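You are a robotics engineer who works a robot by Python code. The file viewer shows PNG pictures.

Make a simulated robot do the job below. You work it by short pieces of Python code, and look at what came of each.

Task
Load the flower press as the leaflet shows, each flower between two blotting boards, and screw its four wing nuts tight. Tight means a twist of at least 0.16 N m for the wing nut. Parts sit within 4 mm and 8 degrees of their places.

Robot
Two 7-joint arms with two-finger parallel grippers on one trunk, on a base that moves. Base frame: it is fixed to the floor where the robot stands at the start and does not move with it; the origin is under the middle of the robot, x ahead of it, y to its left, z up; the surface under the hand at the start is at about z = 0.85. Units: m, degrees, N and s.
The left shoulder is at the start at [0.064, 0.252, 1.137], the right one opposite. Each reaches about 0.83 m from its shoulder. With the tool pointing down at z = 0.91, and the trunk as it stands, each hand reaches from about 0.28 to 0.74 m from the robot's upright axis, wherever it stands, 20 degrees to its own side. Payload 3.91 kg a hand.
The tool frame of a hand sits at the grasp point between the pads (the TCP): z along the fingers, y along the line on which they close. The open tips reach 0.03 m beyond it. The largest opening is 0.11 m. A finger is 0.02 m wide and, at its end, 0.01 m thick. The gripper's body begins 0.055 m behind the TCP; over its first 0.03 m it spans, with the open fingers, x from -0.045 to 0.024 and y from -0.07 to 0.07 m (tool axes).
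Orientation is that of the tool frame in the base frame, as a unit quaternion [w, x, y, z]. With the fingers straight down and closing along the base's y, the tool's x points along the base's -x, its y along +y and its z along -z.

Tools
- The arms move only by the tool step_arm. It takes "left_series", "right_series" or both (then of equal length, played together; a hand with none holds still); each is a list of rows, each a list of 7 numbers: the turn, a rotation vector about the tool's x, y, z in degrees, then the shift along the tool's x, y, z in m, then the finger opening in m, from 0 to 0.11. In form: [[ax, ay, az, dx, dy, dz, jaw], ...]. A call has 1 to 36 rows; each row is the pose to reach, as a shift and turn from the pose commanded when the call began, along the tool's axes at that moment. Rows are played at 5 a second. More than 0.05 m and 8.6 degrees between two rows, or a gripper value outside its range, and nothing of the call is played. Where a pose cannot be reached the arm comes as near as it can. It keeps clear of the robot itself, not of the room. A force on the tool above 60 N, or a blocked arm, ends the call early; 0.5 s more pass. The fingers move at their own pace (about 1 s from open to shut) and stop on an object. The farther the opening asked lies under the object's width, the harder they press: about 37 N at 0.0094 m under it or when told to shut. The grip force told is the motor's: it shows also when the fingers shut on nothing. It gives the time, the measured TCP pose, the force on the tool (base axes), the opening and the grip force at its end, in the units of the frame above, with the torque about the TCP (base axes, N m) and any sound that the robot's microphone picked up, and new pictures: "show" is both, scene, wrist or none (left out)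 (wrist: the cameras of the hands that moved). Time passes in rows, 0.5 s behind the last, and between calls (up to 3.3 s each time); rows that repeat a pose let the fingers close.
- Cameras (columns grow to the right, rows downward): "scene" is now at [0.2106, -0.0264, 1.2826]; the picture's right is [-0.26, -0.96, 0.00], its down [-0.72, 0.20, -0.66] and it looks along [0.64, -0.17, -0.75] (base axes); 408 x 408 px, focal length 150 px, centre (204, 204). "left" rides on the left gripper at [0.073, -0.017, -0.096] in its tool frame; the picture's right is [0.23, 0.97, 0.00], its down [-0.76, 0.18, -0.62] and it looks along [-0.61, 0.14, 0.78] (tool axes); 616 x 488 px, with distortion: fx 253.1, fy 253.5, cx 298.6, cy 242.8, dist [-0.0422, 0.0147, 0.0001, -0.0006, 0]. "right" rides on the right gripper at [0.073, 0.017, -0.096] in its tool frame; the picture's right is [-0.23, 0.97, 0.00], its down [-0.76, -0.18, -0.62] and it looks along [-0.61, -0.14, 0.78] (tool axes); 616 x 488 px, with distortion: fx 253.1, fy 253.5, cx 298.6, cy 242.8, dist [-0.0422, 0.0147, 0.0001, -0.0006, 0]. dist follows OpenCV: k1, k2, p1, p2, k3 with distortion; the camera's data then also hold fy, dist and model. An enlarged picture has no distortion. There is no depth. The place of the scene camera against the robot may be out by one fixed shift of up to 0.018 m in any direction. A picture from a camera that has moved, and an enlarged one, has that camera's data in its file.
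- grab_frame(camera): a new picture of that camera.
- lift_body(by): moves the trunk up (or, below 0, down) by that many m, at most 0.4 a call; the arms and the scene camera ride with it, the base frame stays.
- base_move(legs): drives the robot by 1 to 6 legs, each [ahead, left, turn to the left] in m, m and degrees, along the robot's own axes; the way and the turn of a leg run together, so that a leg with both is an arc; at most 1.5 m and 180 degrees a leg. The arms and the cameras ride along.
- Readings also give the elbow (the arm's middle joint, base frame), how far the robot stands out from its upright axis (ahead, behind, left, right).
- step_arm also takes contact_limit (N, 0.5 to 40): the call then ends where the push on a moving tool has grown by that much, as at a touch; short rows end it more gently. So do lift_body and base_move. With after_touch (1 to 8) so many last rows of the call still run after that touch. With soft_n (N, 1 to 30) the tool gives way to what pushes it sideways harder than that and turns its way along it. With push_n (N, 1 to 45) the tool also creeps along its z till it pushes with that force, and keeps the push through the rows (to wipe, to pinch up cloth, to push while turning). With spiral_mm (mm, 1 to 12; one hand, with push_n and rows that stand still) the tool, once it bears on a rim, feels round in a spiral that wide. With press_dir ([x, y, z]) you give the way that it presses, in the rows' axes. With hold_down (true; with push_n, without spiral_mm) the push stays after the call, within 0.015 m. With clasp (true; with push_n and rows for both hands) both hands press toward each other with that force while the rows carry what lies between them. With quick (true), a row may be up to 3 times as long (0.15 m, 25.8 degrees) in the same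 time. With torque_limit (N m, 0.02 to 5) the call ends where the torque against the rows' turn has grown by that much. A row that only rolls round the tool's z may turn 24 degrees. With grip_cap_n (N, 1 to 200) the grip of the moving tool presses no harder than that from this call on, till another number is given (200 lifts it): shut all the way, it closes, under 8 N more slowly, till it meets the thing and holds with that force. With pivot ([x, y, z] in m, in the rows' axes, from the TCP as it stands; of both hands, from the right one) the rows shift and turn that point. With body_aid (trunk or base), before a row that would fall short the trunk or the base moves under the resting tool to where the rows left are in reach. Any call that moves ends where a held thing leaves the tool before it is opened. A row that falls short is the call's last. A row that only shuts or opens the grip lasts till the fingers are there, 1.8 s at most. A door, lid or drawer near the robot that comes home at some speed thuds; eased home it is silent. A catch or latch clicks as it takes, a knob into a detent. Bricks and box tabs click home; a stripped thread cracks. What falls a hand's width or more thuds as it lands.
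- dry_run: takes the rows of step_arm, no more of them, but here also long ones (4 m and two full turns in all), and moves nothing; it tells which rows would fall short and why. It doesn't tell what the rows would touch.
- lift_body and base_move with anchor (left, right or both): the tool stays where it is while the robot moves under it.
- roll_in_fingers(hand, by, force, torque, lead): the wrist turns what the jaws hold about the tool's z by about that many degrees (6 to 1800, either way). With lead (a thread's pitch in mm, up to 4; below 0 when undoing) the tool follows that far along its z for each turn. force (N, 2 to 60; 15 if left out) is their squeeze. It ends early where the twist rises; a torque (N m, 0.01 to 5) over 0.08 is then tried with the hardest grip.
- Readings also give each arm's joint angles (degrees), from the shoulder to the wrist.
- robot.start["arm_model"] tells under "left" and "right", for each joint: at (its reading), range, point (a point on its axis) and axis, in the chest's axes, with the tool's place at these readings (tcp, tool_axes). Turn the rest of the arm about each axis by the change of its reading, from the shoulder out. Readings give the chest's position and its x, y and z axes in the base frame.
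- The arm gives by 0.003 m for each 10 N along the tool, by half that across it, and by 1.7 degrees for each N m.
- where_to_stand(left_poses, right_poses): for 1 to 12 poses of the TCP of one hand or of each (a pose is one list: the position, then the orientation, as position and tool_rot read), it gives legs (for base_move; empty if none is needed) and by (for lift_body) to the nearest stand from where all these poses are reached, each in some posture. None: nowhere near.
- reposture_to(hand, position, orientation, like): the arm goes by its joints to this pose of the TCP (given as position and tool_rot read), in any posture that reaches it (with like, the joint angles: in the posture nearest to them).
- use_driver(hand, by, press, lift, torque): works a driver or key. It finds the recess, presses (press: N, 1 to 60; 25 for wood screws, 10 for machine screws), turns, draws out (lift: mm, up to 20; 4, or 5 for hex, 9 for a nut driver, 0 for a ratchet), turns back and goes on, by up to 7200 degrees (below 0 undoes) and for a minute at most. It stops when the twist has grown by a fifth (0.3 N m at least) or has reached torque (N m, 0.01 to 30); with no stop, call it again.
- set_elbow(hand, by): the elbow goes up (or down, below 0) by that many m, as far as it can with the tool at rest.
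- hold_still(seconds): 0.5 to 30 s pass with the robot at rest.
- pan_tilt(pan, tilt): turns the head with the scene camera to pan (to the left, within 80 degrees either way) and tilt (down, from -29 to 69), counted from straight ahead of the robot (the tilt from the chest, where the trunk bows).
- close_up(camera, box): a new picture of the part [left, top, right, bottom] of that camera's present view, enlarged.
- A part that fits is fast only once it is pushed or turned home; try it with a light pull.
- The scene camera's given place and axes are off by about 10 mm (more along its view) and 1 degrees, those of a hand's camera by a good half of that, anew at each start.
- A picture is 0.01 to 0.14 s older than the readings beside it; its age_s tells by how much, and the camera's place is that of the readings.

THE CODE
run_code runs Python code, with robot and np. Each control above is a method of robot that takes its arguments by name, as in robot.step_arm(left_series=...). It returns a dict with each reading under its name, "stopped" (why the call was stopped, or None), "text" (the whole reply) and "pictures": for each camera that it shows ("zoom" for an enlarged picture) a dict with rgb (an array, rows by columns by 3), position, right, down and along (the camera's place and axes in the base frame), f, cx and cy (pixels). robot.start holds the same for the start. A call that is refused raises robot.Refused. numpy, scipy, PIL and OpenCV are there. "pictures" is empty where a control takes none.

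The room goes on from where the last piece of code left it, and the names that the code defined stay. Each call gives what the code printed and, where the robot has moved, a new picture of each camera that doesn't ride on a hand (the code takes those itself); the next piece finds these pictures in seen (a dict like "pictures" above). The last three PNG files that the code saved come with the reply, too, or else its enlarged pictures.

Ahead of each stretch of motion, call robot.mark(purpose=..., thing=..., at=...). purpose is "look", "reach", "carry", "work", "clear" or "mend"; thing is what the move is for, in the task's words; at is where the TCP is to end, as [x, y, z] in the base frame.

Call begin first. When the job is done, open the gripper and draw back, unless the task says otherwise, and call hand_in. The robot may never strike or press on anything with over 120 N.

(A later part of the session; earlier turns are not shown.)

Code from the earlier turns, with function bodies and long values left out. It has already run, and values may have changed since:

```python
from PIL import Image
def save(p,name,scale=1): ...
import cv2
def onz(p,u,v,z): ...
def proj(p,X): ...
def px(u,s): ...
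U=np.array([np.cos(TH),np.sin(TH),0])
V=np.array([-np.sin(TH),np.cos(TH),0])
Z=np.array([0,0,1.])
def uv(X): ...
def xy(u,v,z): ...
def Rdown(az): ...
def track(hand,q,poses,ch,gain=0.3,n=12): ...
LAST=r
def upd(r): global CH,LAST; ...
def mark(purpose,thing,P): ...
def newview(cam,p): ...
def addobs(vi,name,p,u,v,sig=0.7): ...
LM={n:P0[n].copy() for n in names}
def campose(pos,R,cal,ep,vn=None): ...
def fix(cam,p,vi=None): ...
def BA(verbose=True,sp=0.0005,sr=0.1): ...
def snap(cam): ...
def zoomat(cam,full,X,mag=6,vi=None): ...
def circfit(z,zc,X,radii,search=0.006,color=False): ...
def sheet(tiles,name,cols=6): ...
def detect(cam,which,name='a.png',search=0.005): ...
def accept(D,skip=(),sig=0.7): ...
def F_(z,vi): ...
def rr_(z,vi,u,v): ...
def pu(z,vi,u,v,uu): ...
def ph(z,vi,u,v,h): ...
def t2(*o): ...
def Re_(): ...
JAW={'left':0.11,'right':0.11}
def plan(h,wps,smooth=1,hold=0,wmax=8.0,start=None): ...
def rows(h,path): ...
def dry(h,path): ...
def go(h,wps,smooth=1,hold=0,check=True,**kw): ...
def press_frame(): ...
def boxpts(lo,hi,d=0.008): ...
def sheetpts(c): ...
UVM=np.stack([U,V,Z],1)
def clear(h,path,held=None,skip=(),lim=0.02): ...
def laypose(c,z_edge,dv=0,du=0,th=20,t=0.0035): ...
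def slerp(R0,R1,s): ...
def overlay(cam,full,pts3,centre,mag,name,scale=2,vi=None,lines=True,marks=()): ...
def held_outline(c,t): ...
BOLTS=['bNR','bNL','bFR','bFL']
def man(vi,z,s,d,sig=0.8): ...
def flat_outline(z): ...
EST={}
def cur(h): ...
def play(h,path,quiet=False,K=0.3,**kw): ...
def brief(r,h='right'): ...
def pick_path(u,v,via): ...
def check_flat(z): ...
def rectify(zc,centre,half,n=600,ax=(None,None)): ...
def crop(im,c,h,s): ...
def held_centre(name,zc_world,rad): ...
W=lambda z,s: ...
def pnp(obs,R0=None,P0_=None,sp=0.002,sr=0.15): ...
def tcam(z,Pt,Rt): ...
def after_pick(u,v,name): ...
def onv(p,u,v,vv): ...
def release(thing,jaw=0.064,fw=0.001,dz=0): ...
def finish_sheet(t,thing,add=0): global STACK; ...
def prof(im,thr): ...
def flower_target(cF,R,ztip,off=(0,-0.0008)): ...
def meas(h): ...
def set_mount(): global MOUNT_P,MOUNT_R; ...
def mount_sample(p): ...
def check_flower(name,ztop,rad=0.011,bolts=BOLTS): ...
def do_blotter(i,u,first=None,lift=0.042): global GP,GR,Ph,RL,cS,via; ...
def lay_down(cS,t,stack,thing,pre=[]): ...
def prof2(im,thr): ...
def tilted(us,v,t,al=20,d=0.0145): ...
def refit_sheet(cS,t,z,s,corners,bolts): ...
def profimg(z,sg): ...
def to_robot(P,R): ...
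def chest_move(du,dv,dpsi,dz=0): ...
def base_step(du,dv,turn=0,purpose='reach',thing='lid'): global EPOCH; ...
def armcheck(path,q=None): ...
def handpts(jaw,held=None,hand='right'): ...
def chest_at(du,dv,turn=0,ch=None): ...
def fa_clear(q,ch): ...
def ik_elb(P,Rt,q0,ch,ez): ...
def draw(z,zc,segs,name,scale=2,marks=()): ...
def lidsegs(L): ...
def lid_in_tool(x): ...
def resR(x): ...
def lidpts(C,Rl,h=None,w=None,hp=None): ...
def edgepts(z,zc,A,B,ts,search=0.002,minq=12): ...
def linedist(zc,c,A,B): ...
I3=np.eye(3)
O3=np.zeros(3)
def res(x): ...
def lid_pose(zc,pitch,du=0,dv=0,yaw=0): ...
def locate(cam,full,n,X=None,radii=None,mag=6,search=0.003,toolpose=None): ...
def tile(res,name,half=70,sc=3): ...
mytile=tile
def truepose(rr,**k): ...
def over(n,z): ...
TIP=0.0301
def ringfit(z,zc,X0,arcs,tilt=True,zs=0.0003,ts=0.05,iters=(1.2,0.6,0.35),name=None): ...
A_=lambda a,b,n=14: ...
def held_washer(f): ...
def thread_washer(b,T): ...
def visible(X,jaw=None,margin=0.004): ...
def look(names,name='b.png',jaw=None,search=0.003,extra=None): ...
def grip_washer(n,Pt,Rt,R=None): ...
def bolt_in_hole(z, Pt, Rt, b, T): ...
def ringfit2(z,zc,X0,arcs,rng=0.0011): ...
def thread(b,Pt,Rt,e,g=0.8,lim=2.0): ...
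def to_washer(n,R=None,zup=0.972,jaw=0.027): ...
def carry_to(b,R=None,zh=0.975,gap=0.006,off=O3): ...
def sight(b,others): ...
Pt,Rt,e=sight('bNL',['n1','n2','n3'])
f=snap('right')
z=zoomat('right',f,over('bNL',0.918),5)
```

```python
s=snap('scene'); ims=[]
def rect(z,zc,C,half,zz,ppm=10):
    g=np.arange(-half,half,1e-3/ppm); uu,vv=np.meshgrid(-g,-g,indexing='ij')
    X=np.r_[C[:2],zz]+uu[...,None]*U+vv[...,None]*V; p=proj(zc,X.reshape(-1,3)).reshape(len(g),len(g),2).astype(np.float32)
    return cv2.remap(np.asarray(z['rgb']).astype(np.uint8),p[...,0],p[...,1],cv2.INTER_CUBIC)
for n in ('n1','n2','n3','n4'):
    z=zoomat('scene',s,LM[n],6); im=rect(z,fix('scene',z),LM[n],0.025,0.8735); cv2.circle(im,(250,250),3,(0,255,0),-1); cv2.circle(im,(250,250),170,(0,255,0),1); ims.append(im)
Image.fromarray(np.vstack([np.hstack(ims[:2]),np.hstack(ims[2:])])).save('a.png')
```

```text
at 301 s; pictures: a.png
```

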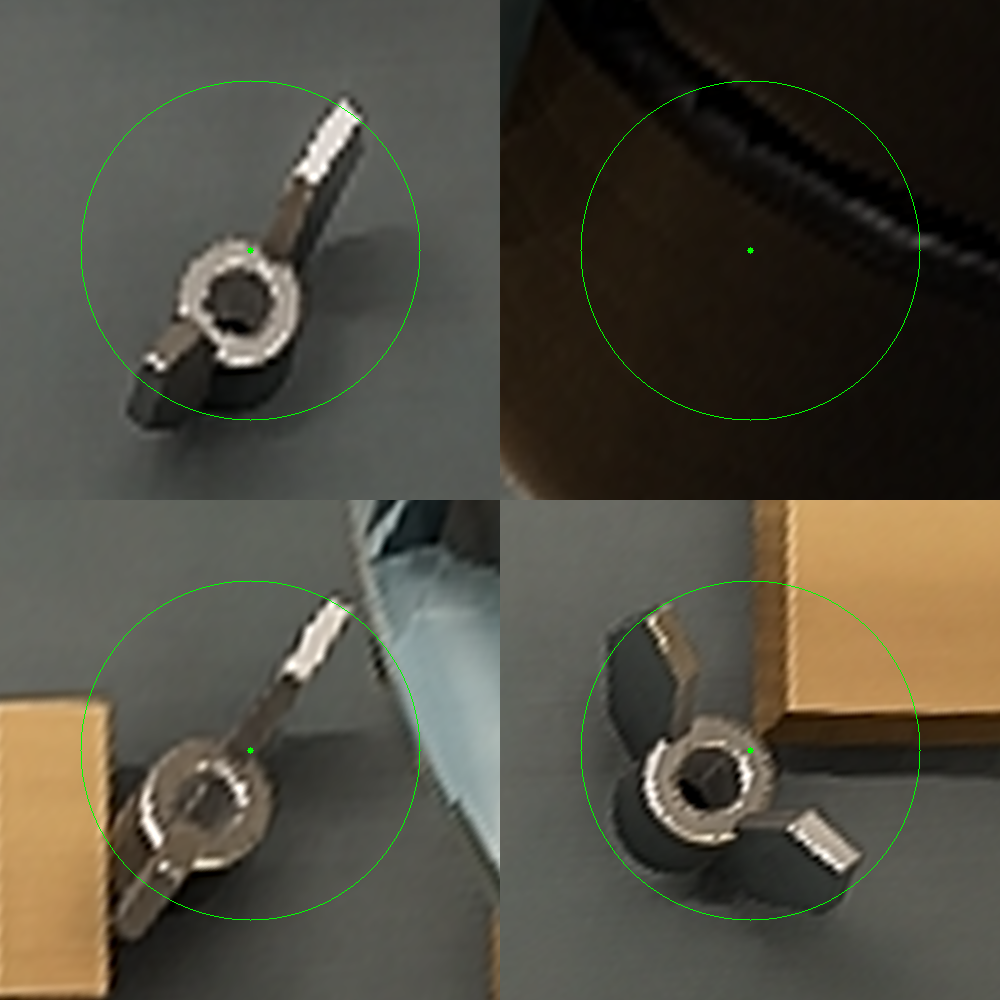

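```python
NAZ={'n1':-38.2,'n3':-34.0,'n4':37.5}
def to_nut(n,az,jaw0,jaw=0.010,zup=0.975,rise=0.018):
    Pc,Rc=cur('right'); a0=azof(Rc); Pa=over(n,0.8762+TIP+0.005); d=Pa-Pc; d[2]=0; L_=np.linalg.norm(d); e=d/L_
    j0=JAW['right']; JAW['right']=jaw0; A=lambda s:Rdown(a0+(az-a0)*s)
    out=plan('right',[(Pc+rise*Z,Rc,jaw0,0.07),(np.r_[(Pc+0.025*e)[:2],max(zup,Pc[2]+rise+0.008)],A(0.1),jaw0,0.13),(np.r_[(Pc+0.5*d)[:2],zup],A(0.5),(jaw+jaw0)/2,0.2),(np.r_[(Pa-0.03*e)[:2],0.955],A(0.88),jaw,0.2),(over(n,0.93),A(1),jaw,0.12),(Pa,A(1),jaw,0.055)],smooth=1,hold=1)
    JAW['right']=j0
    return out
def azof(R):
    x=R[:,0]@UVM; a=np.degrees(np.arctan2(x[1],x[0])); ref=268-LAST['right_joint angles'][6]
    return a+360*np.round((ref-a)/360)
print(azof(cur('right')[1]))
path=to_nut('n1',360+NAZ['n1'],0.027); clear('right',path[1:],skip=('bNL',),lim=0.05); armcheck(path); print(dry('right',path))
```

```text
225.26695016452126
clearance mm: {'fing-n1': (5.8, 16), 'fing-plid': (8.2, 0), 'fing-stack': (19.2, 0), 'fing-mat': (24.3, 16), 'fing-bNR': (27.9, 6), 'fing-railB': (29.1, 16), 'fing-table': (30.3, 16), 'wrist-otherhand': (39.8, 1), 'fing-bFR': (42.8, 9)} rows 18
forearm clearance (0.132, 'shelf', 11, 0.25) end q [ 85.  47. -93. 102.  76. -78. -64.] err 0.0 elbow [-0.0525 -0.4496  1.1744]
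every row is in reach
at 301 s; pictures: scene
```

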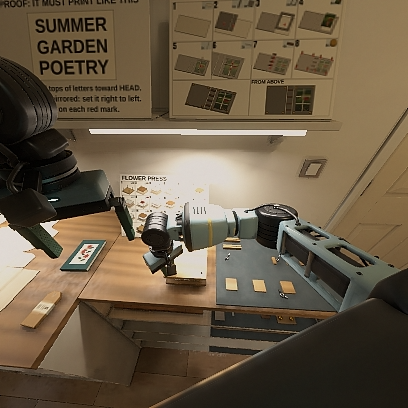

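```python
Pc,Rc=cur('right')
mark('clear','washer',Pc+0.018*Z); r=play('right',[(Pc,Rc,0.027)],K=0)
mark('reach','wing nut',over('n1',0.8646+TIP)); r=play('right',path,K=0.1)
s=snap('scene'); zs=zoomat('scene',s,xy(0,0,0.91),6); save(zs,'a.png',2)
f=snap('right'); save(f,'c.png',1.5); z=zoomat('right',f,LM['n1'],5); save(z,'b.png',2)
```

```text
t 301.5 stop None right uvz [-0.0577  0.0558  0.9397] F [-0.1, 0.7, 0.3] M [0.02, 0.0, 0.0] gap 0.0273 0.1 q [83, 13, -87, 90, 73, -89, 53] elb [-0.04 -0.25  1.14]
   err mm [ 1.2 -0.7 -0.9] deg [ 0.   -0.06 -0.09]
t 305.4 stop None right uvz [ 0.0376 -0.163   0.9126] F [0.0, 0.1, 0.8] M [0.02, 0.01, 0.02] gap 0.0102 0.0 q [85, 48, -93, 104, 75, -78, -63] elb [-0.05 -0.45  1.17]
   err mm [-0.2 -1.2  1.3] deg [-0.11 -0.45 -0.36]
at 305 s; pictures: scene, a.png, c.png, b.png
```

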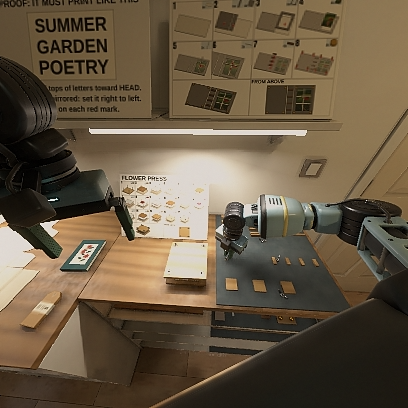

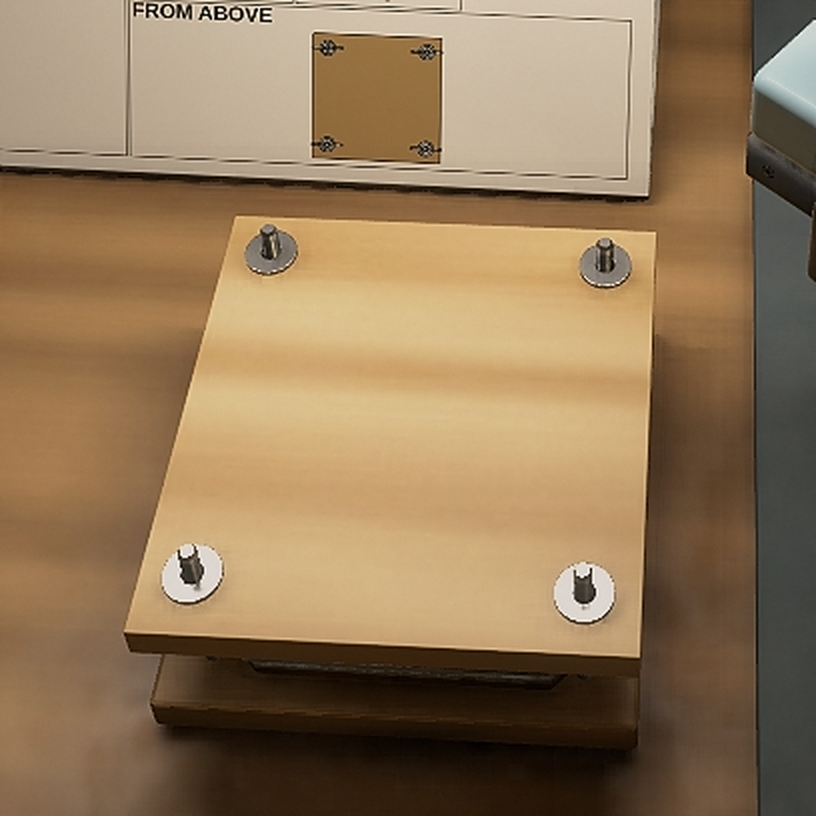

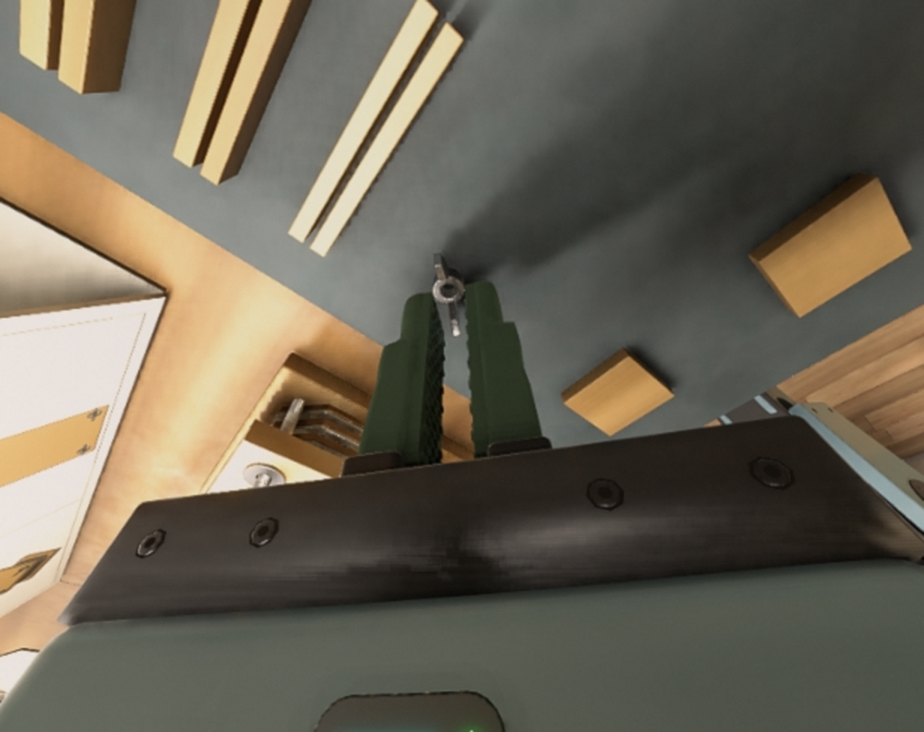

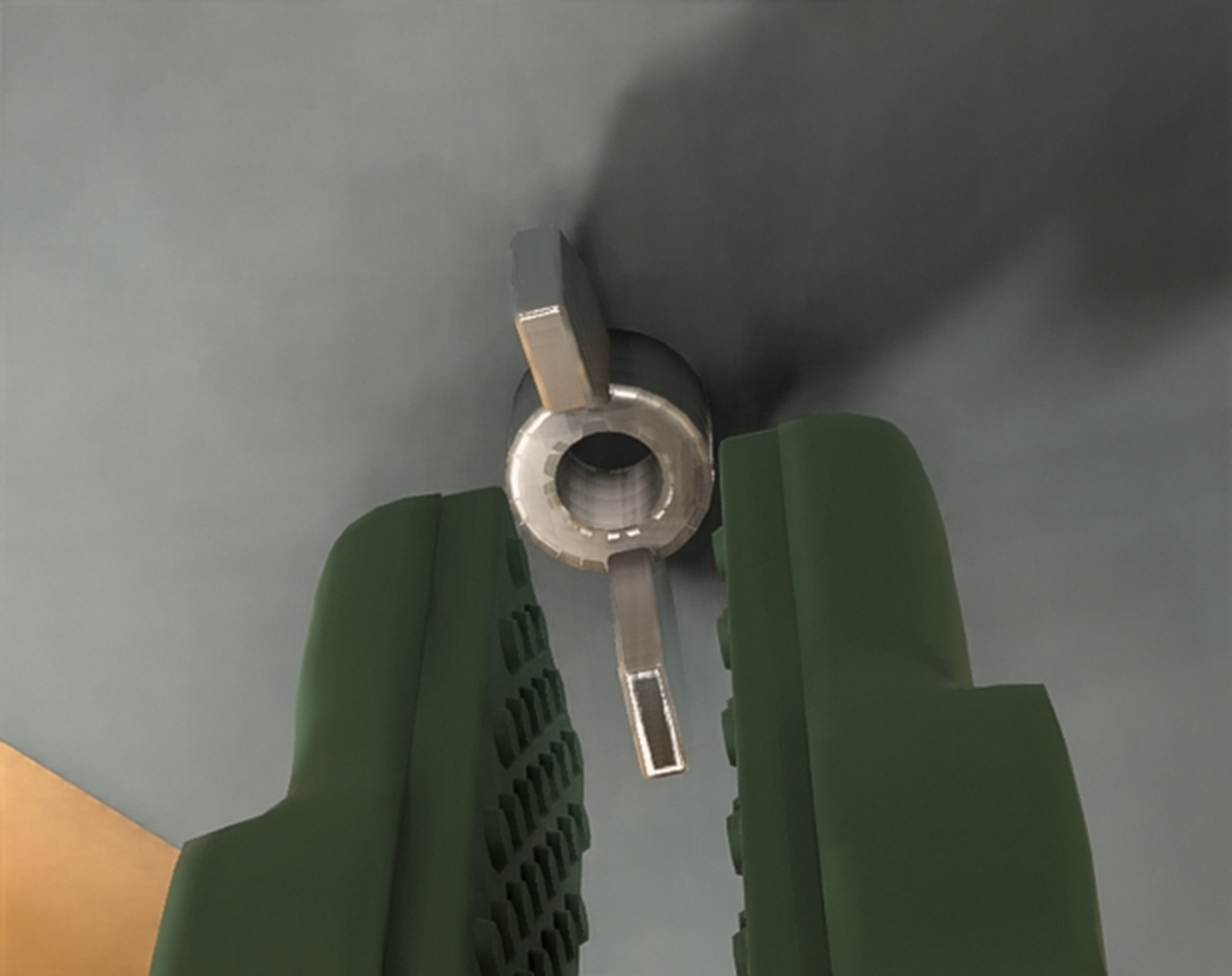

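```python
HUB=0.8646
f,Pt,Rt,rr=look(['n1','bFR','n2','n3','n4'],jaw=0.016)
zc=tcam(z,Pt,Rt); a1=onz(zc,px(537,2),px(313,2),0.876); a2=onz(zc,px(664,2),px(772,2),0.876); d=(a1-a2)@UVM
print('wing az',np.degrees(np.arctan2(d[1],d[0])),'span',np.linalg.norm(d),'mid-hub',np.round(((a1+a2)/2-LM['n1'])@UVM*1000,2),'tool az',azof(Rt))
```

```text
pnp shift mm [-2.52 -1.66 -0.08] deg [-0.01  0.01 -0.  ] res mm 0.03
true [ 0.0352 -0.1636  0.9114] meas [ 0.0376 -0.163   0.9126] | n1 [0.02 0.02] 2.6; 
wing az -37.28813068133661 span 0.03106669077874347 mid-hub [ 0.76 -0.79 11.41] tool az 321.764143684127
at 305 s; pictures: b.png
```

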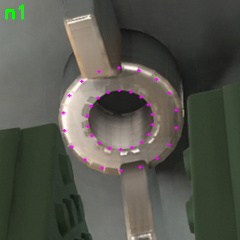

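```python
AX=np.array([0,-0.00045,0])
def down_on_nut(n,Pt,Rt,az):
    EST['right']=(Pt,Rt); R=Rdown(az); Pg=over(n,HUB+TIP-0.0005)-R@AX
    P1=np.r_[Pg[:2],Pt[2]-0.003]
    return play('right',plan('right',[(P1,R,0.009,0.02,1),(Pg+0.003*Z,R,0.008,0.025),(Pg,R,0.008,0.008)],smooth=0,hold=1),contact_limit=3,K=0)
r=down_on_nut('n1',Pt,Rt,360-37.6); print(r.get('right_mean force'))
f=snap('right'); z=zoomat('right',f,LM['n1'],5); save(z,'b.png',2)
```

```text
t 307.3 stop None right uvz [ 0.0405 -0.1614  0.8961] F [-0.7, 0.2, 1.0] M [-0.01, 0.0, 0.04] gap 0.0108 0.1 q [83, 47, -94, 101, 74, -76, -65] elb [-0.05 -0.45  1.17]
   err mm [3.  0.8 1.9] deg [ 0.06 -0.25  0.07]
None
at 307 s; pictures: scene, b.png
```

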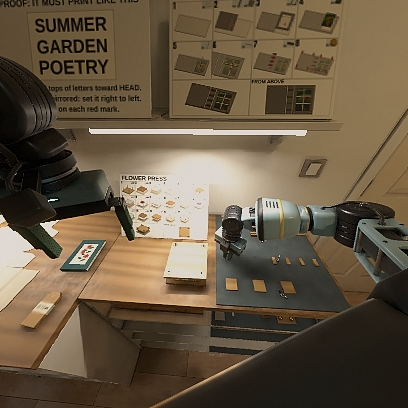

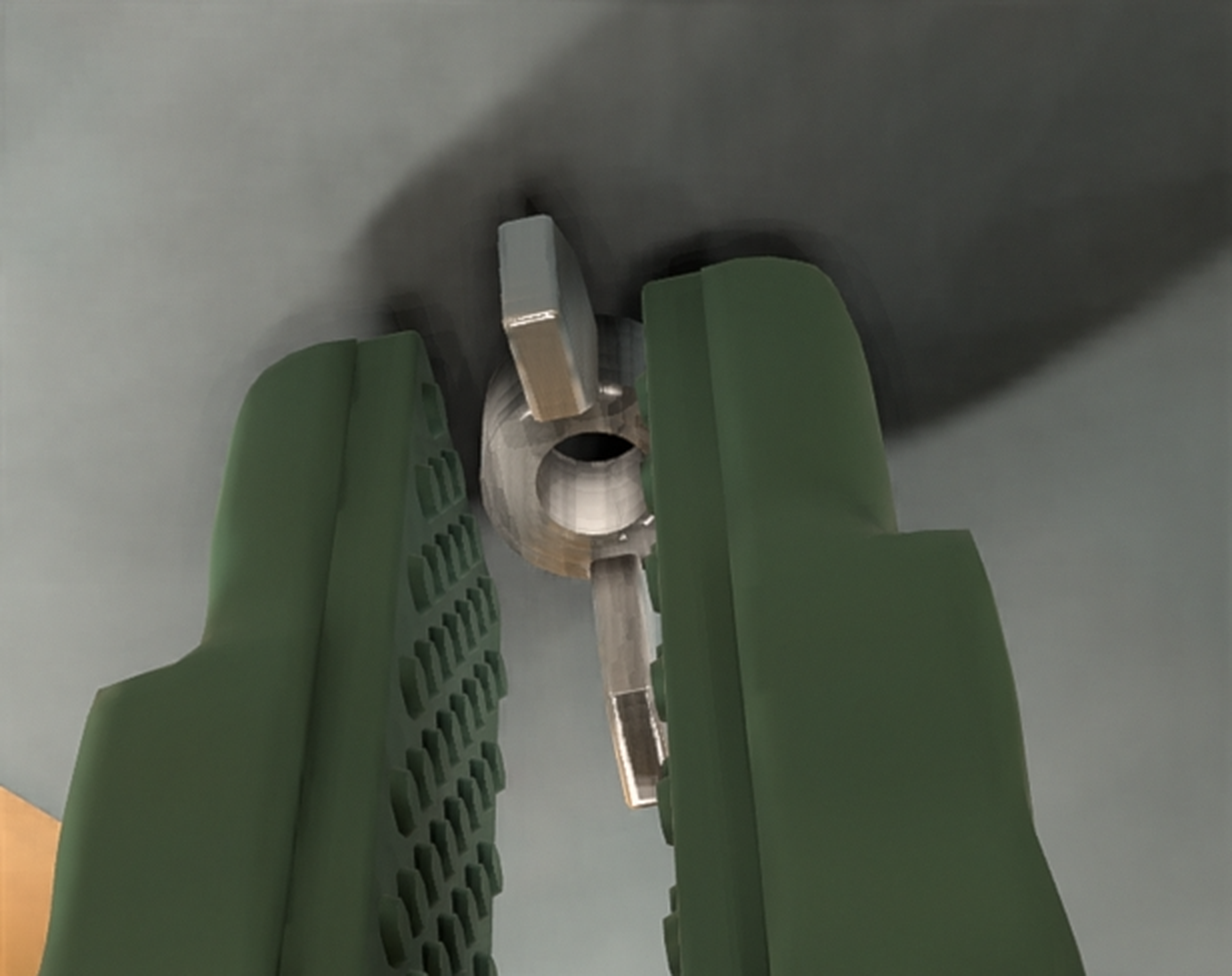

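```python
Pc,Rc=cur('right'); zc=tcam(z,O3,I3)
def tp(zc,u,v,zz):
    d=zc['along']+zc['right']*(u-zc['cx'])/zc['f']+zc['down']*(v-zc['cy'])/zc['f']; return zc['position']+d*(zz-zc['position'][2])/d[2]
Xh,sc_,pts=ringfit2(z,zc,tp(zc,px(594,2),px(483,2),TIP),[(0.003,0,A_(0,360,30)),(0.0061,0,A_(180,300,20))],rng=0.0008); print('hub in tool',np.round(Xh*1000,2))
for nm,(u_,v_) in dict(tipTop=(529,319),tipOut=(526,219),farTop=(648,803),farKnee=(632,691),rootNear=(563,414)).items(): print(nm,np.round(tp(zc,px(u_,2),px(v_,2),TIP-0.0095)*1000,1))
Z0=z
r=play('right',[(Pc+0.0002*Z,Rc,0.0)]*2,K=0,grip_cap_n=30)
f=snap('right'); z=zoomat('right',f,LM['n1'],5); save(z,'b.png',2); print(Z0['cx'],Z0['cy'],z['cx'],z['cy'])
```

```text
hub in tool [-0.73  0.38 30.1 ]
tipTop [14.7  0.5 20.6]
tipOut [20.   1.5 20.6]
farTop [-17.    0.4  20.6]
farKnee [-9.   1.  20.6]
rootNear [ 9.1  1.  20.6]
t 308.1 stop None right uvz [ 0.0423 -0.1611  0.8966] F [0.0, -0.1, 0.6] M [0.02, -0.03, 0.0] gap 0.0022 36.8 q [83, 47, -93, 101, 74, -76, -65] elb [-0.05 -0.45  1.17]
   err mm [4.8 1.1 2.2] deg [ 0.06 -0.25  0.17]
262.9 405.7 258.0 402.3
at 308 s; pictures: scene, b.png
```

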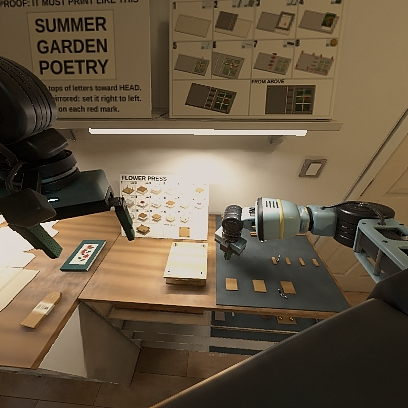

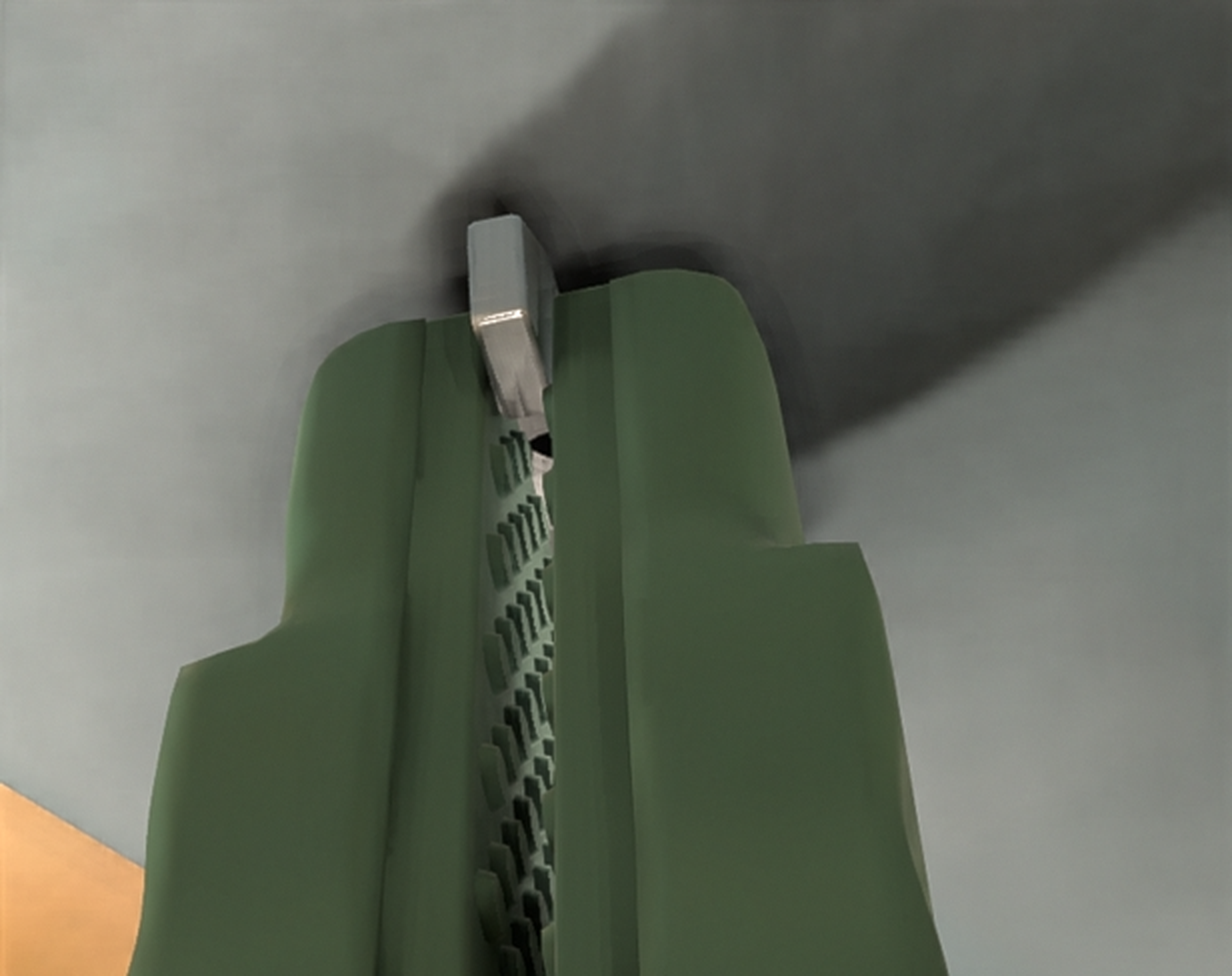

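```python
zc=tcam(Z0,O3,I3)
for nm,(u_,v_) in dict(Lnear=(416,333),Rnear=(644,284)).items(): print(nm,np.round(tp(zc,px(u_,2),px(v_,2),TIP)*1000,2))
NT=np.array([-0.00075,-0.0006,TIP]); NH=0.0078
NUTPTS=np.vstack([boxpts([-0.006,-0.006,TIP],[0.006,0.006,TIP+NH],0.003),boxpts([-0.018,-0.0015,TIP-0.01],[0.018,0.0015,TIP+0.004],0.003)])
def carry_nut(b,az,gap=0.019,zh=0.988):
    Pc,Rc=cur('right'); a0=azof(Rc); A=lambda s:Rdown(a0+(az-a0)*s); R=A(1)
    Ph=over(b,0.9233+TIP+NH+gap)-(R@NT)*[1,1,0]; d=Ph-Pc; d[2]=0; n=d/np.linalg.norm(d)
    path=plan('right',[(Pc+0.014*Z,Rc,0,0.055),(Pc+0.055*Z+0.008*n,A(0.12),0,0.13),(np.r_[(Pc+0.35*d)[:2],zh],A(0.45),0,0.18),(np.r_[(Ph-0.012*n)[:2],zh],A(0.92),0,0.2),(Ph,R,0,0.05)],smooth=1,hold=2,wmax=8.3)
    return path,Ph
Pm,Rm=meas('right'); Pc,Rc=cur('right')
path,Ph=carry_nut('bNR',436); clear('right',path[1:],NUTPTS,skip=('n1',),lim=0.05); armcheck(path); print(dry('right',path))
```

```text
Lnear [10.35 -6.9  30.1 ]
Rnear [10.54  5.78 30.1 ]
clearance mm: {'held-mat': (8.5, 0), 'held-table': (14.5, 0), 'fing-mat': (15.9, 0), 'held-bNR': (18.8, 16), 'fing-table': (21.9, 0), 'held-railB': (25.5, 0), 'fing-railB': (26.0, 0), 'fing-bNR': (26.2, 16), 'held-plid': (33.8, 16), 'fing-plid': (41.2, 16), 'held-stack': (44.8, 16), 'body-bFR': (45.7, 0)} rows 19
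forearm clearance (0.116, 'shelf', 8, 0.25) end q [  94.   33.  -95.  113.   81.  -84. -154.] err 0.0 elbow [-0.0247 -0.3663  1.2069]
every row is in reach
at 308 s; pictures: scene
```

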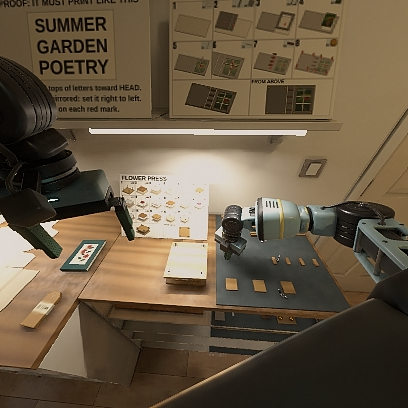

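```python
mark('carry','wing nut',over('bNR',0.9233+TIP+NH)); r=play('right',path,K=0.1)
f=snap('right'); save(f,'c.png',1.5); z=zoomat('right',f,LM['bNR'],5)
Pc,Rc=cur('right'); ring=lambda C,r_:[C+r_*np.array([np.cos(a),np.sin(a),0]) for a in np.linspace(0,6.28,20)]
draw(z,tcam(z,Pc,Rc),[],'b.png',marks=ring(LM['bNR'],0.0019)+ring(over('bNR',0.9111),0.009))
s=snap('scene'); zs=zoomat('scene',s,over('bNR',0.94),8); save(zs,'a.png',2)
```

```text
t 312.2 stop None right uvz [-0.0599 -0.0591  0.9779] F [0.0, 0.5, -0.6] M [0.0, -0.03, -0.04] gap 0.0022 37.0 q [94, 33, -95, 113, 81, -84, -154] elb [-0.02 -0.36  1.21]
   err mm [-2.5  0.7 -2.3] deg [-0.24  0.09 -0.28]
at 312 s; pictures: scene, c.png, b.png, a.png
```

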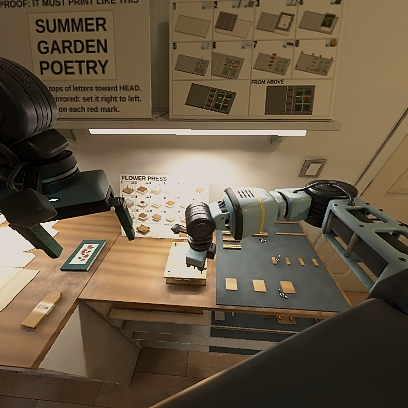

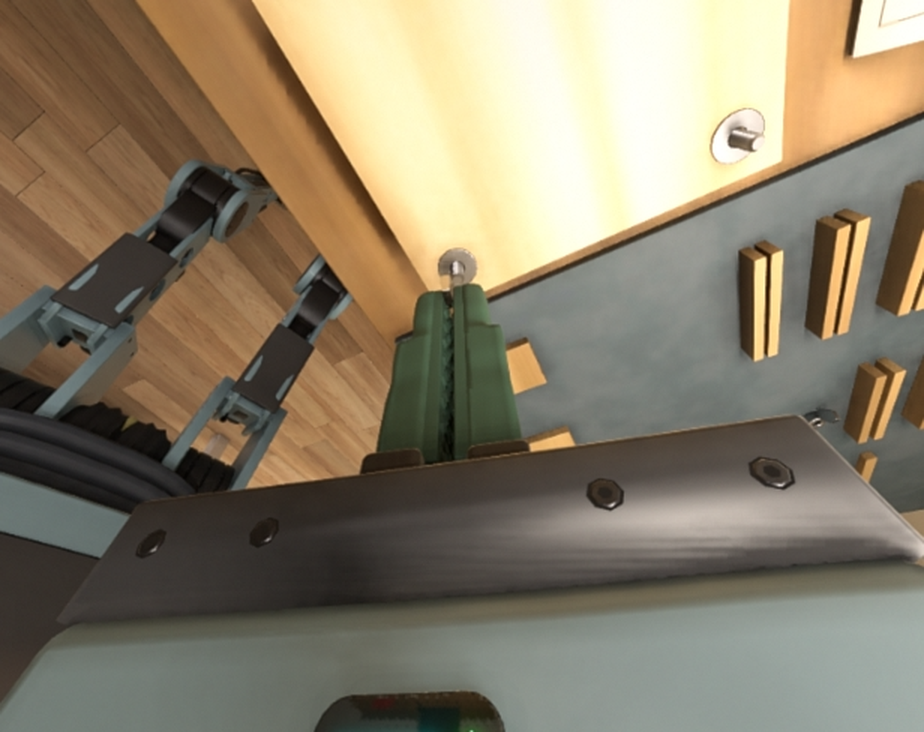

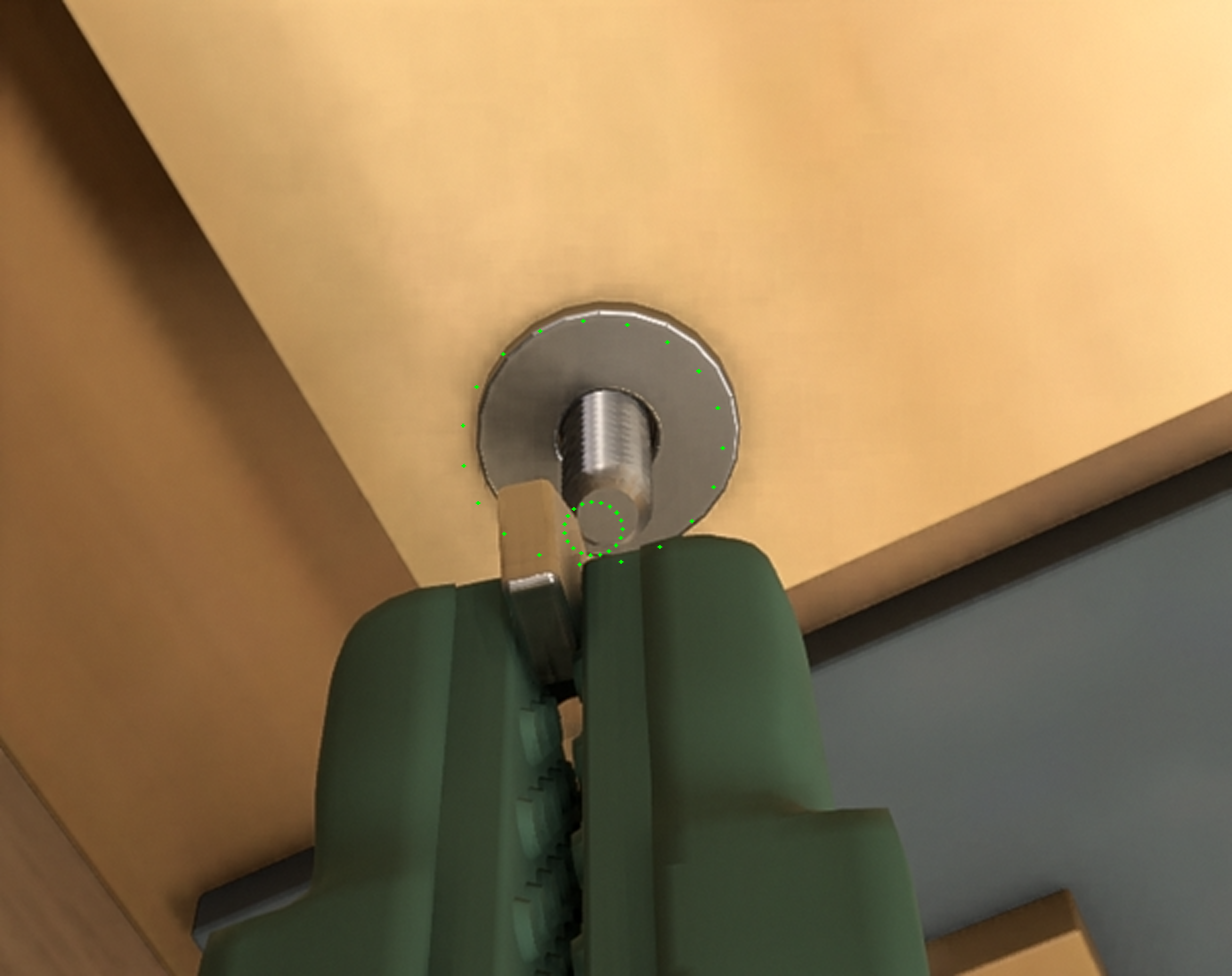

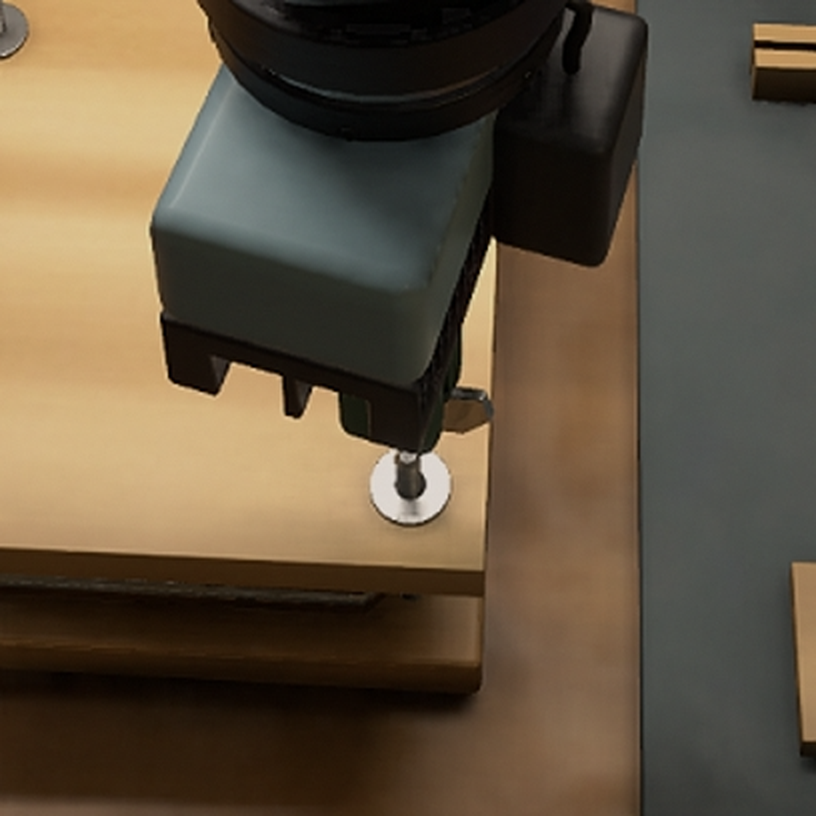

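```python
WTOP=0.9111
def washer_on_lid(z,Pt,Rt,X):
    zc=tcam(z,O3,I3); Xb,sc_,pts=ringfit2(z,zc,Rt.T@(X-Pt),[(0.00895,0,A_(-60,100,40)),(0.009,-0.0016,A_(-35,35,12))],rng=0.0016); return proj(zc,Xb)[0],pts
def high_look(b,others=()):
    f=snap('right'); Pc,Rc=cur('right'); rr={}
    for n in [k for k in BOLTS if k!=b and k not in DONE]+list(others):
        if visible(LM[n],0.003):
            d=locate('right',f,n,toolpose=(Pc,Rc),search=0.004)
            if d and 15<d['c'][0]<601 and 15<d['c'][1]<473: rr[n]=d
    z=zoomat('right',f,over(b,0.918),6); zc=tcam(z,O3,I3)
    Xw,_,p1=ringfit2(z,zc,Rc.T@(over(b,WTOP)-Pc),[(0.00895,0,A_(-60,100,30))],rng=0.003)
    Xb,_,p2=ringfit2(z,zc,Xw+[0,0,WTOP-0.9233],[(0.0019,0,A_(-60,200,30))],rng=0.0009)
    rr[b]=dict(z=z,c=proj(zc,Xb)[0],pts=np.repeat(np.vstack([p1,p2]),2,0)); Pt,Rt=truepose(rr)
    X=onz(tcam(z,Pt,Rt),*rr[b]['c'],0.9233); c,pts=washer_on_lid(z,Pt,Rt,over(b,WTOP)); W=onz(tcam(z,Pt,Rt),*c,WTOP)
    LM['W'+b]=LM[b]+(W-X); e=Pt+Rt@(NT+[0,0,NH])-X
    print('true',np.round(uv(Pt),4),'meas',np.round(uv(meas('right')[0]),4),'washer-bolt',np.round((W-X)@UVM*1000,2),'nut-bolt',np.round(e@UVM*1000,2),list(rr))
    mytile(rr,'a.png',130,2); return Pt,Rt,e
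DONE=set()
Pt,Rt,e=high_look('bNR')
zc=tcam(z,O3,I3); print('wing tip',np.round(tp(zc,px(532,2),px(581,2),0.0206)*1000,2))
```

```text
pnp shift mm [-1.39 -0.96 -1.1 ] deg [-0.    0.01 -0.02] res mm 0.03
true [-0.0591 -0.0606  0.9789] meas [-0.0599 -0.0591  0.9779] washer-bolt [  0.05  -0.29 -12.2 ] nut-bolt [-1.61 -0.84 17.67] ['bFR', 'bNR']
wing tip [14.81 -0.39 20.6 ]
at 312 s; pictures: a.png
```

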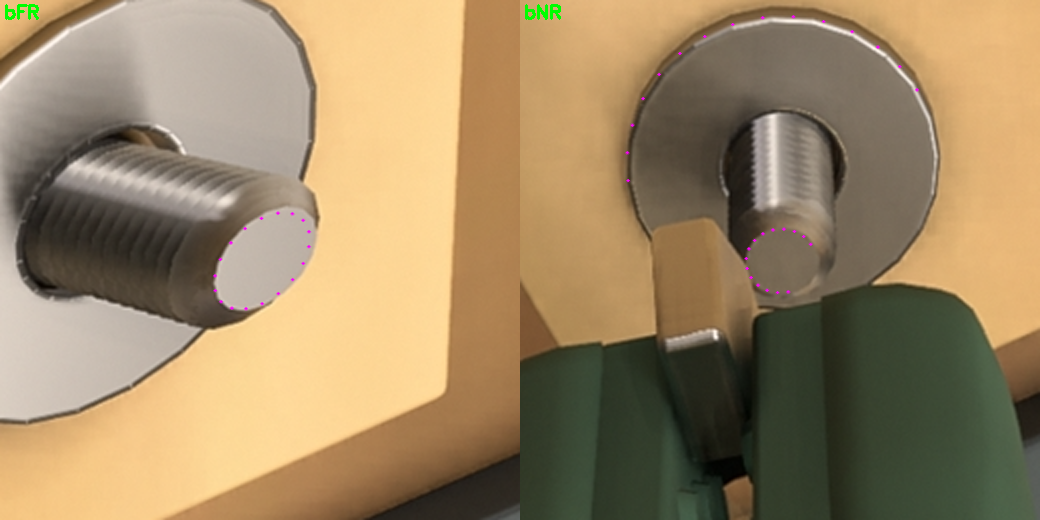

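```python
def washer_on_lid(z,Pt,Rt,X,rng=0.0022):
    zc=tcam(z,O3,I3); Xb,sc_,pts=ringfit2(z,zc,Rt.T@(X-Pt),[(0.00895,0,A_(-85,25,40)),(0.009,-0.0016,A_(-35,20,12))],rng=rng); return proj(zc,Xb)[0],pts
def reg_washer(b,Pt,Rt):
    f=snap('right'); z=zoomat('right',f,over(b,0.918),6); zc=tcam(z,O3,I3)
    Xb,_,p2=ringfit2(z,zc,Rt.T@(LM[b]-Pt),[(0.0019,0,A_(-200,60,30))],rng=0.0006); X=onz(tcam(z,Pt,Rt),*proj(zc,Xb)[0],0.9233)
    c,pts=washer_on_lid(z,Pt,Rt,over(b,WTOP),0.001); W=onz(tcam(z,Pt,Rt),*c,WTOP); LM['W'+b]=LM[b]+(W-X); print('washer-bolt',np.round((W-X)@UVM*1000,2))
def low_look(b,others=()):
    f=snap('right'); Pc,Rc=cur('right'); rr={}
    for n in [k for k in BOLTS if k!=b and k not in DONE]+list(others):
        if visible(LM[n],0.003):
            d=locate('right',f,n,toolpose=(Pc,Rc),search=0.004)
            if d and 15<d['c'][0]<601 and 15<d['c'][1]<473: rr[n]=d
    z=zoomat('right',f,over(b,0.914),6); c,pts=washer_on_lid(z,Pc,Rc,LM['W'+b]); rr['W'+b]=dict(z=z,c=c,pts=np.repeat(pts,2,0))
    Pt,Rt=truepose(rr,sp=0.002 if len(rr)>1 else 0.0008); X=onz(tcam(z,Pt,Rt),*c,WTOP)+LM[b]-LM['W'+b]; e=Pt+Rt@(NT+[0,0,NH])-X
    print('true',np.round(uv(Pt),4),'meas',np.round(uv(meas('right')[0]),4),'nut-bolt',np.round(e@UVM*1000,2),list(rr))
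    mytile(rr,'a.png',130,2); return Pt,Rt,e
reg_washer('bNR',Pt,Rt)
def to_low(Pt,Rt,e,gap=0.0012):
    EST['right']=(Pt,Rt); P1=Pt-e+gap*Z
    return play('right',plan('right',[(P1+0.006*Z,Rt,0,0.04),(P1,Rt,0,0.02)],smooth=0,hold=1),K=0)
r=to_low(Pt,Rt,e)
Pt,Rt,e=low_look('bNR')
```

```text
washer-bolt [ -0.04  -0.19 -12.2 ]
t 313.3 stop None right uvz [-0.0565 -0.0579  0.9611] F [0.2, 0.7, 0.4] M [-0.01, 0.01, 0.04] gap 0.0022 37.0 q [92, 32, -96, 112, 79, -83, -154] elb [-0.02 -0.36  1.2 ]
   err mm [ 1.   1.9 -1.3] deg [-0.13  0.15 -0.14]
pnp shift mm [ 0.14  0.11 -0.74] deg [ 0.   -0.01 -0.04] res mm 0.06
true [-0.0573 -0.0597  0.9617] meas [-0.0565 -0.0579  0.9611] nut-bolt [0.16 0.17 0.46] ['bFR', 'WbNR']
at 313 s; pictures: scene, a.png
```

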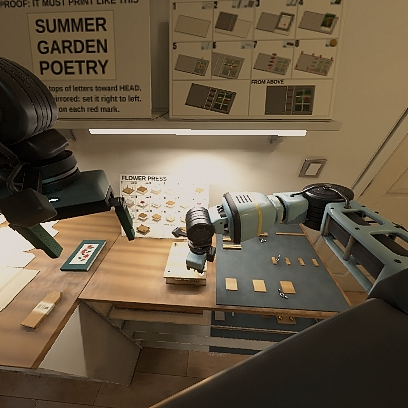

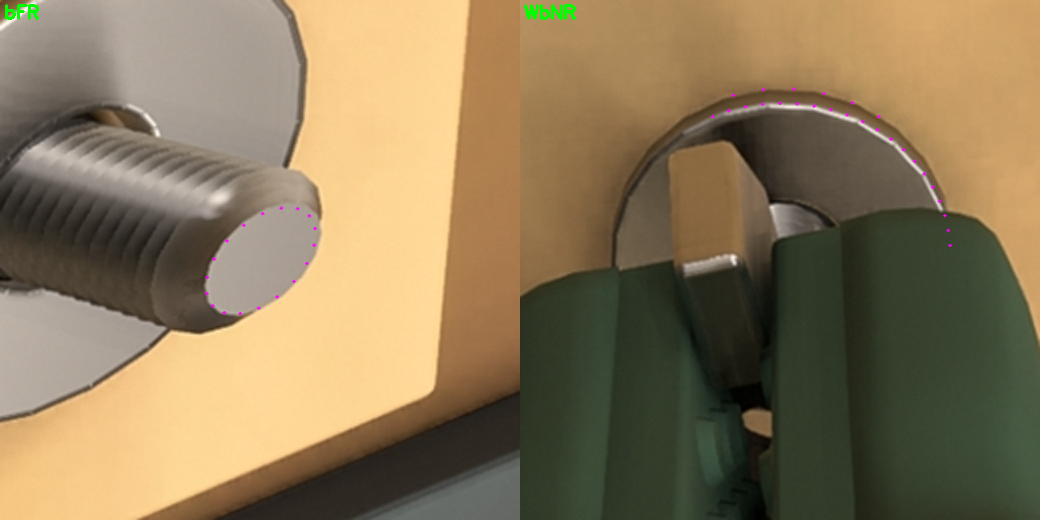

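```python
EST['right']=(Pt,Rt); P1=Pt-e*[1,1,0]-0.0045*Z
mark('carry','wing nut',P1)
r=play('right',plan('right',[(P1,Rt,0,0.005)],smooth=0),contact_limit=4,K=0)
Pt,Rt,e=low_look('bNR')
print([l for l in r['text'].split('\n') if not any(k in l for k in ('left_','chest','trunk'))])
```

```text
t 314.5 stop None right uvz [-0.0569 -0.0591  0.9572] F [0.3, 0.2, -0.1] M [0.03, 0.0, 0.02] gap 0.0022 36.9 q [92, 32, -96, 111, 79, -82, -154] elb [-0.02 -0.36  1.19]
   err mm [0.6 0.7 0. ] deg [-0.13  0.16 -0.1 ]
pnp shift mm [0.24 0.23 0.73] deg [ 0.   -0.02 -0.03] res mm 0.04
true [-0.0572 -0.0596  0.9579] meas [-0.0569 -0.0591  0.9572] nut-bolt [ 0.23  0.22 -3.3 ] ['bFR', 'WbNR']
['time: 314.5', 'right_position: [0.4477, 0.0196, 0.9572]', 'right_tool_rot: [0.0, 0.844, 0.537, -0.002]', 'right_contact_force: [0.3, 0.2, -0.1]', 'right_moment: [0.03, 0.0, 0.02]', 'right_finger_gap: 0.0022', 'right_finger_force: 36.9', 'right_joint angles: [92.0, 32.4, -96.5, 111.4, 78.8, -82.5, -154.4]', 'right_elbow: [0.4237, -0.2814, 1.1948]', "right joints allow a turn about the tool's z of: [340.0, -20.0]", 'robot x, y, heading: [0.0414, 0.0669, 10.1]', 'stands out: [0.473, 0.28, 0.442, 0.469]', 'head pan, tilt: [-18.0, 38.1]']
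at 315 s; pictures: scene, a.png
```

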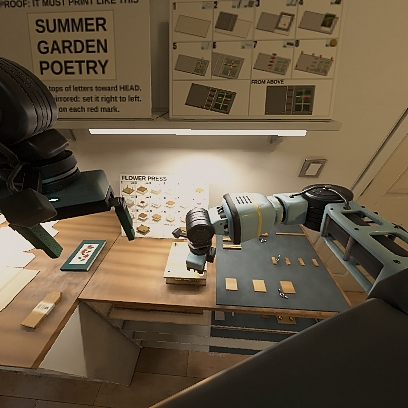

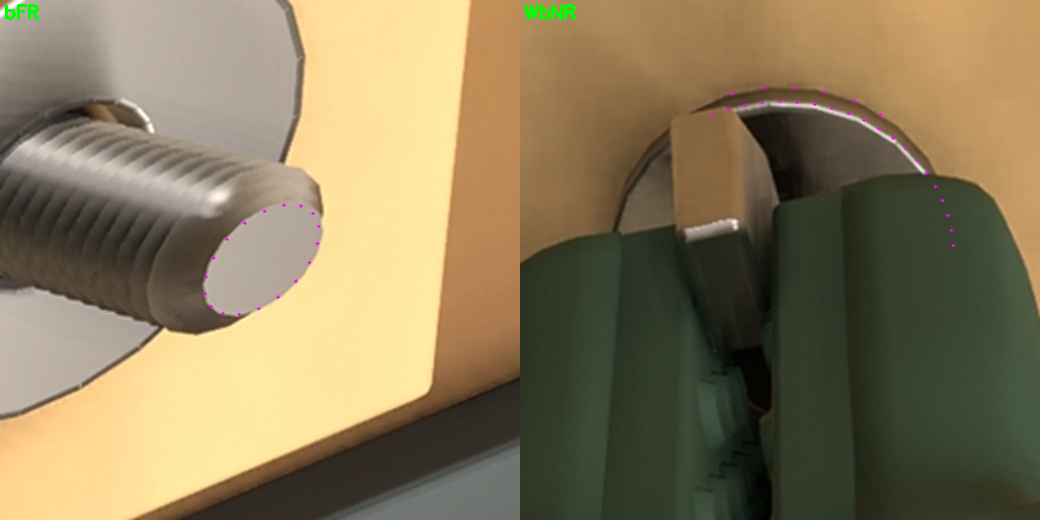

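```python
EST['right']=(Pt,Rt); P1=Pt-0.0042*Z
r=play('right',plan('right',[(P1,Rt,0,0.005)],smooth=0),contact_limit=4,K=0)
Pt,Rt,e=low_look('bNR')
print([l for l in r['text'].split('\n') if not any(k in l for k in ('left_','chest','trunk'))])
s=snap('scene'); zs=zoomat('scene',s,over('bNR',0.93),10); save(zs,'b.png',2)
```

```text
t 315.7 stop None right uvz [-0.0571 -0.0585  0.9539] F [0.9, -0.9, -0.1] M [0.12, -0.05, -0.01] gap 0.0022 37.0 q [92, 32, -97, 111, 78, -82, -154] elb [-0.03 -0.37  1.19]
   err mm [0.2 1.1 0.2] deg [ 0.02  0.02 -0.17]
pnp shift mm [-0.25  0.37  0.14] deg [ 0.   -0.01 -0.01] res mm 0.02
true [-0.0575 -0.0592  0.9538] meas [-0.0571 -0.0585  0.9539] nut-bolt [-0.01  0.57 -7.37] ['bFR', 'WbNR']
['time: 315.7', 'right_position: [0.4477, 0.0202, 0.9539]', 'right_tool_rot: [0.0, 0.844, 0.536, 0.0]', 'right_contact_force: [0.9, -0.9, -0.1]', 'right_moment: [0.12, -0.05, -0.01]', 'right_finger_gap: 0.0022', 'right_finger_force: 37.0', 'right_joint angles: [91.6, 32.4, -96.7, 111.4, 78.1, -82.0, -154.3]', 'right_elbow: [0.4209, -0.2861, 1.1942]', "right joints allow a turn about the tool's z of: [340.0, -20.0]", 'robot x, y, heading: [0.0414, 0.0669, 10.1]', 'stands out: [0.472, 0.28, 0.442, 0.47]', 'head pan, tilt: [-18.0, 38.1]']
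at 316 s; pictures: scene, a.png, b.png
```

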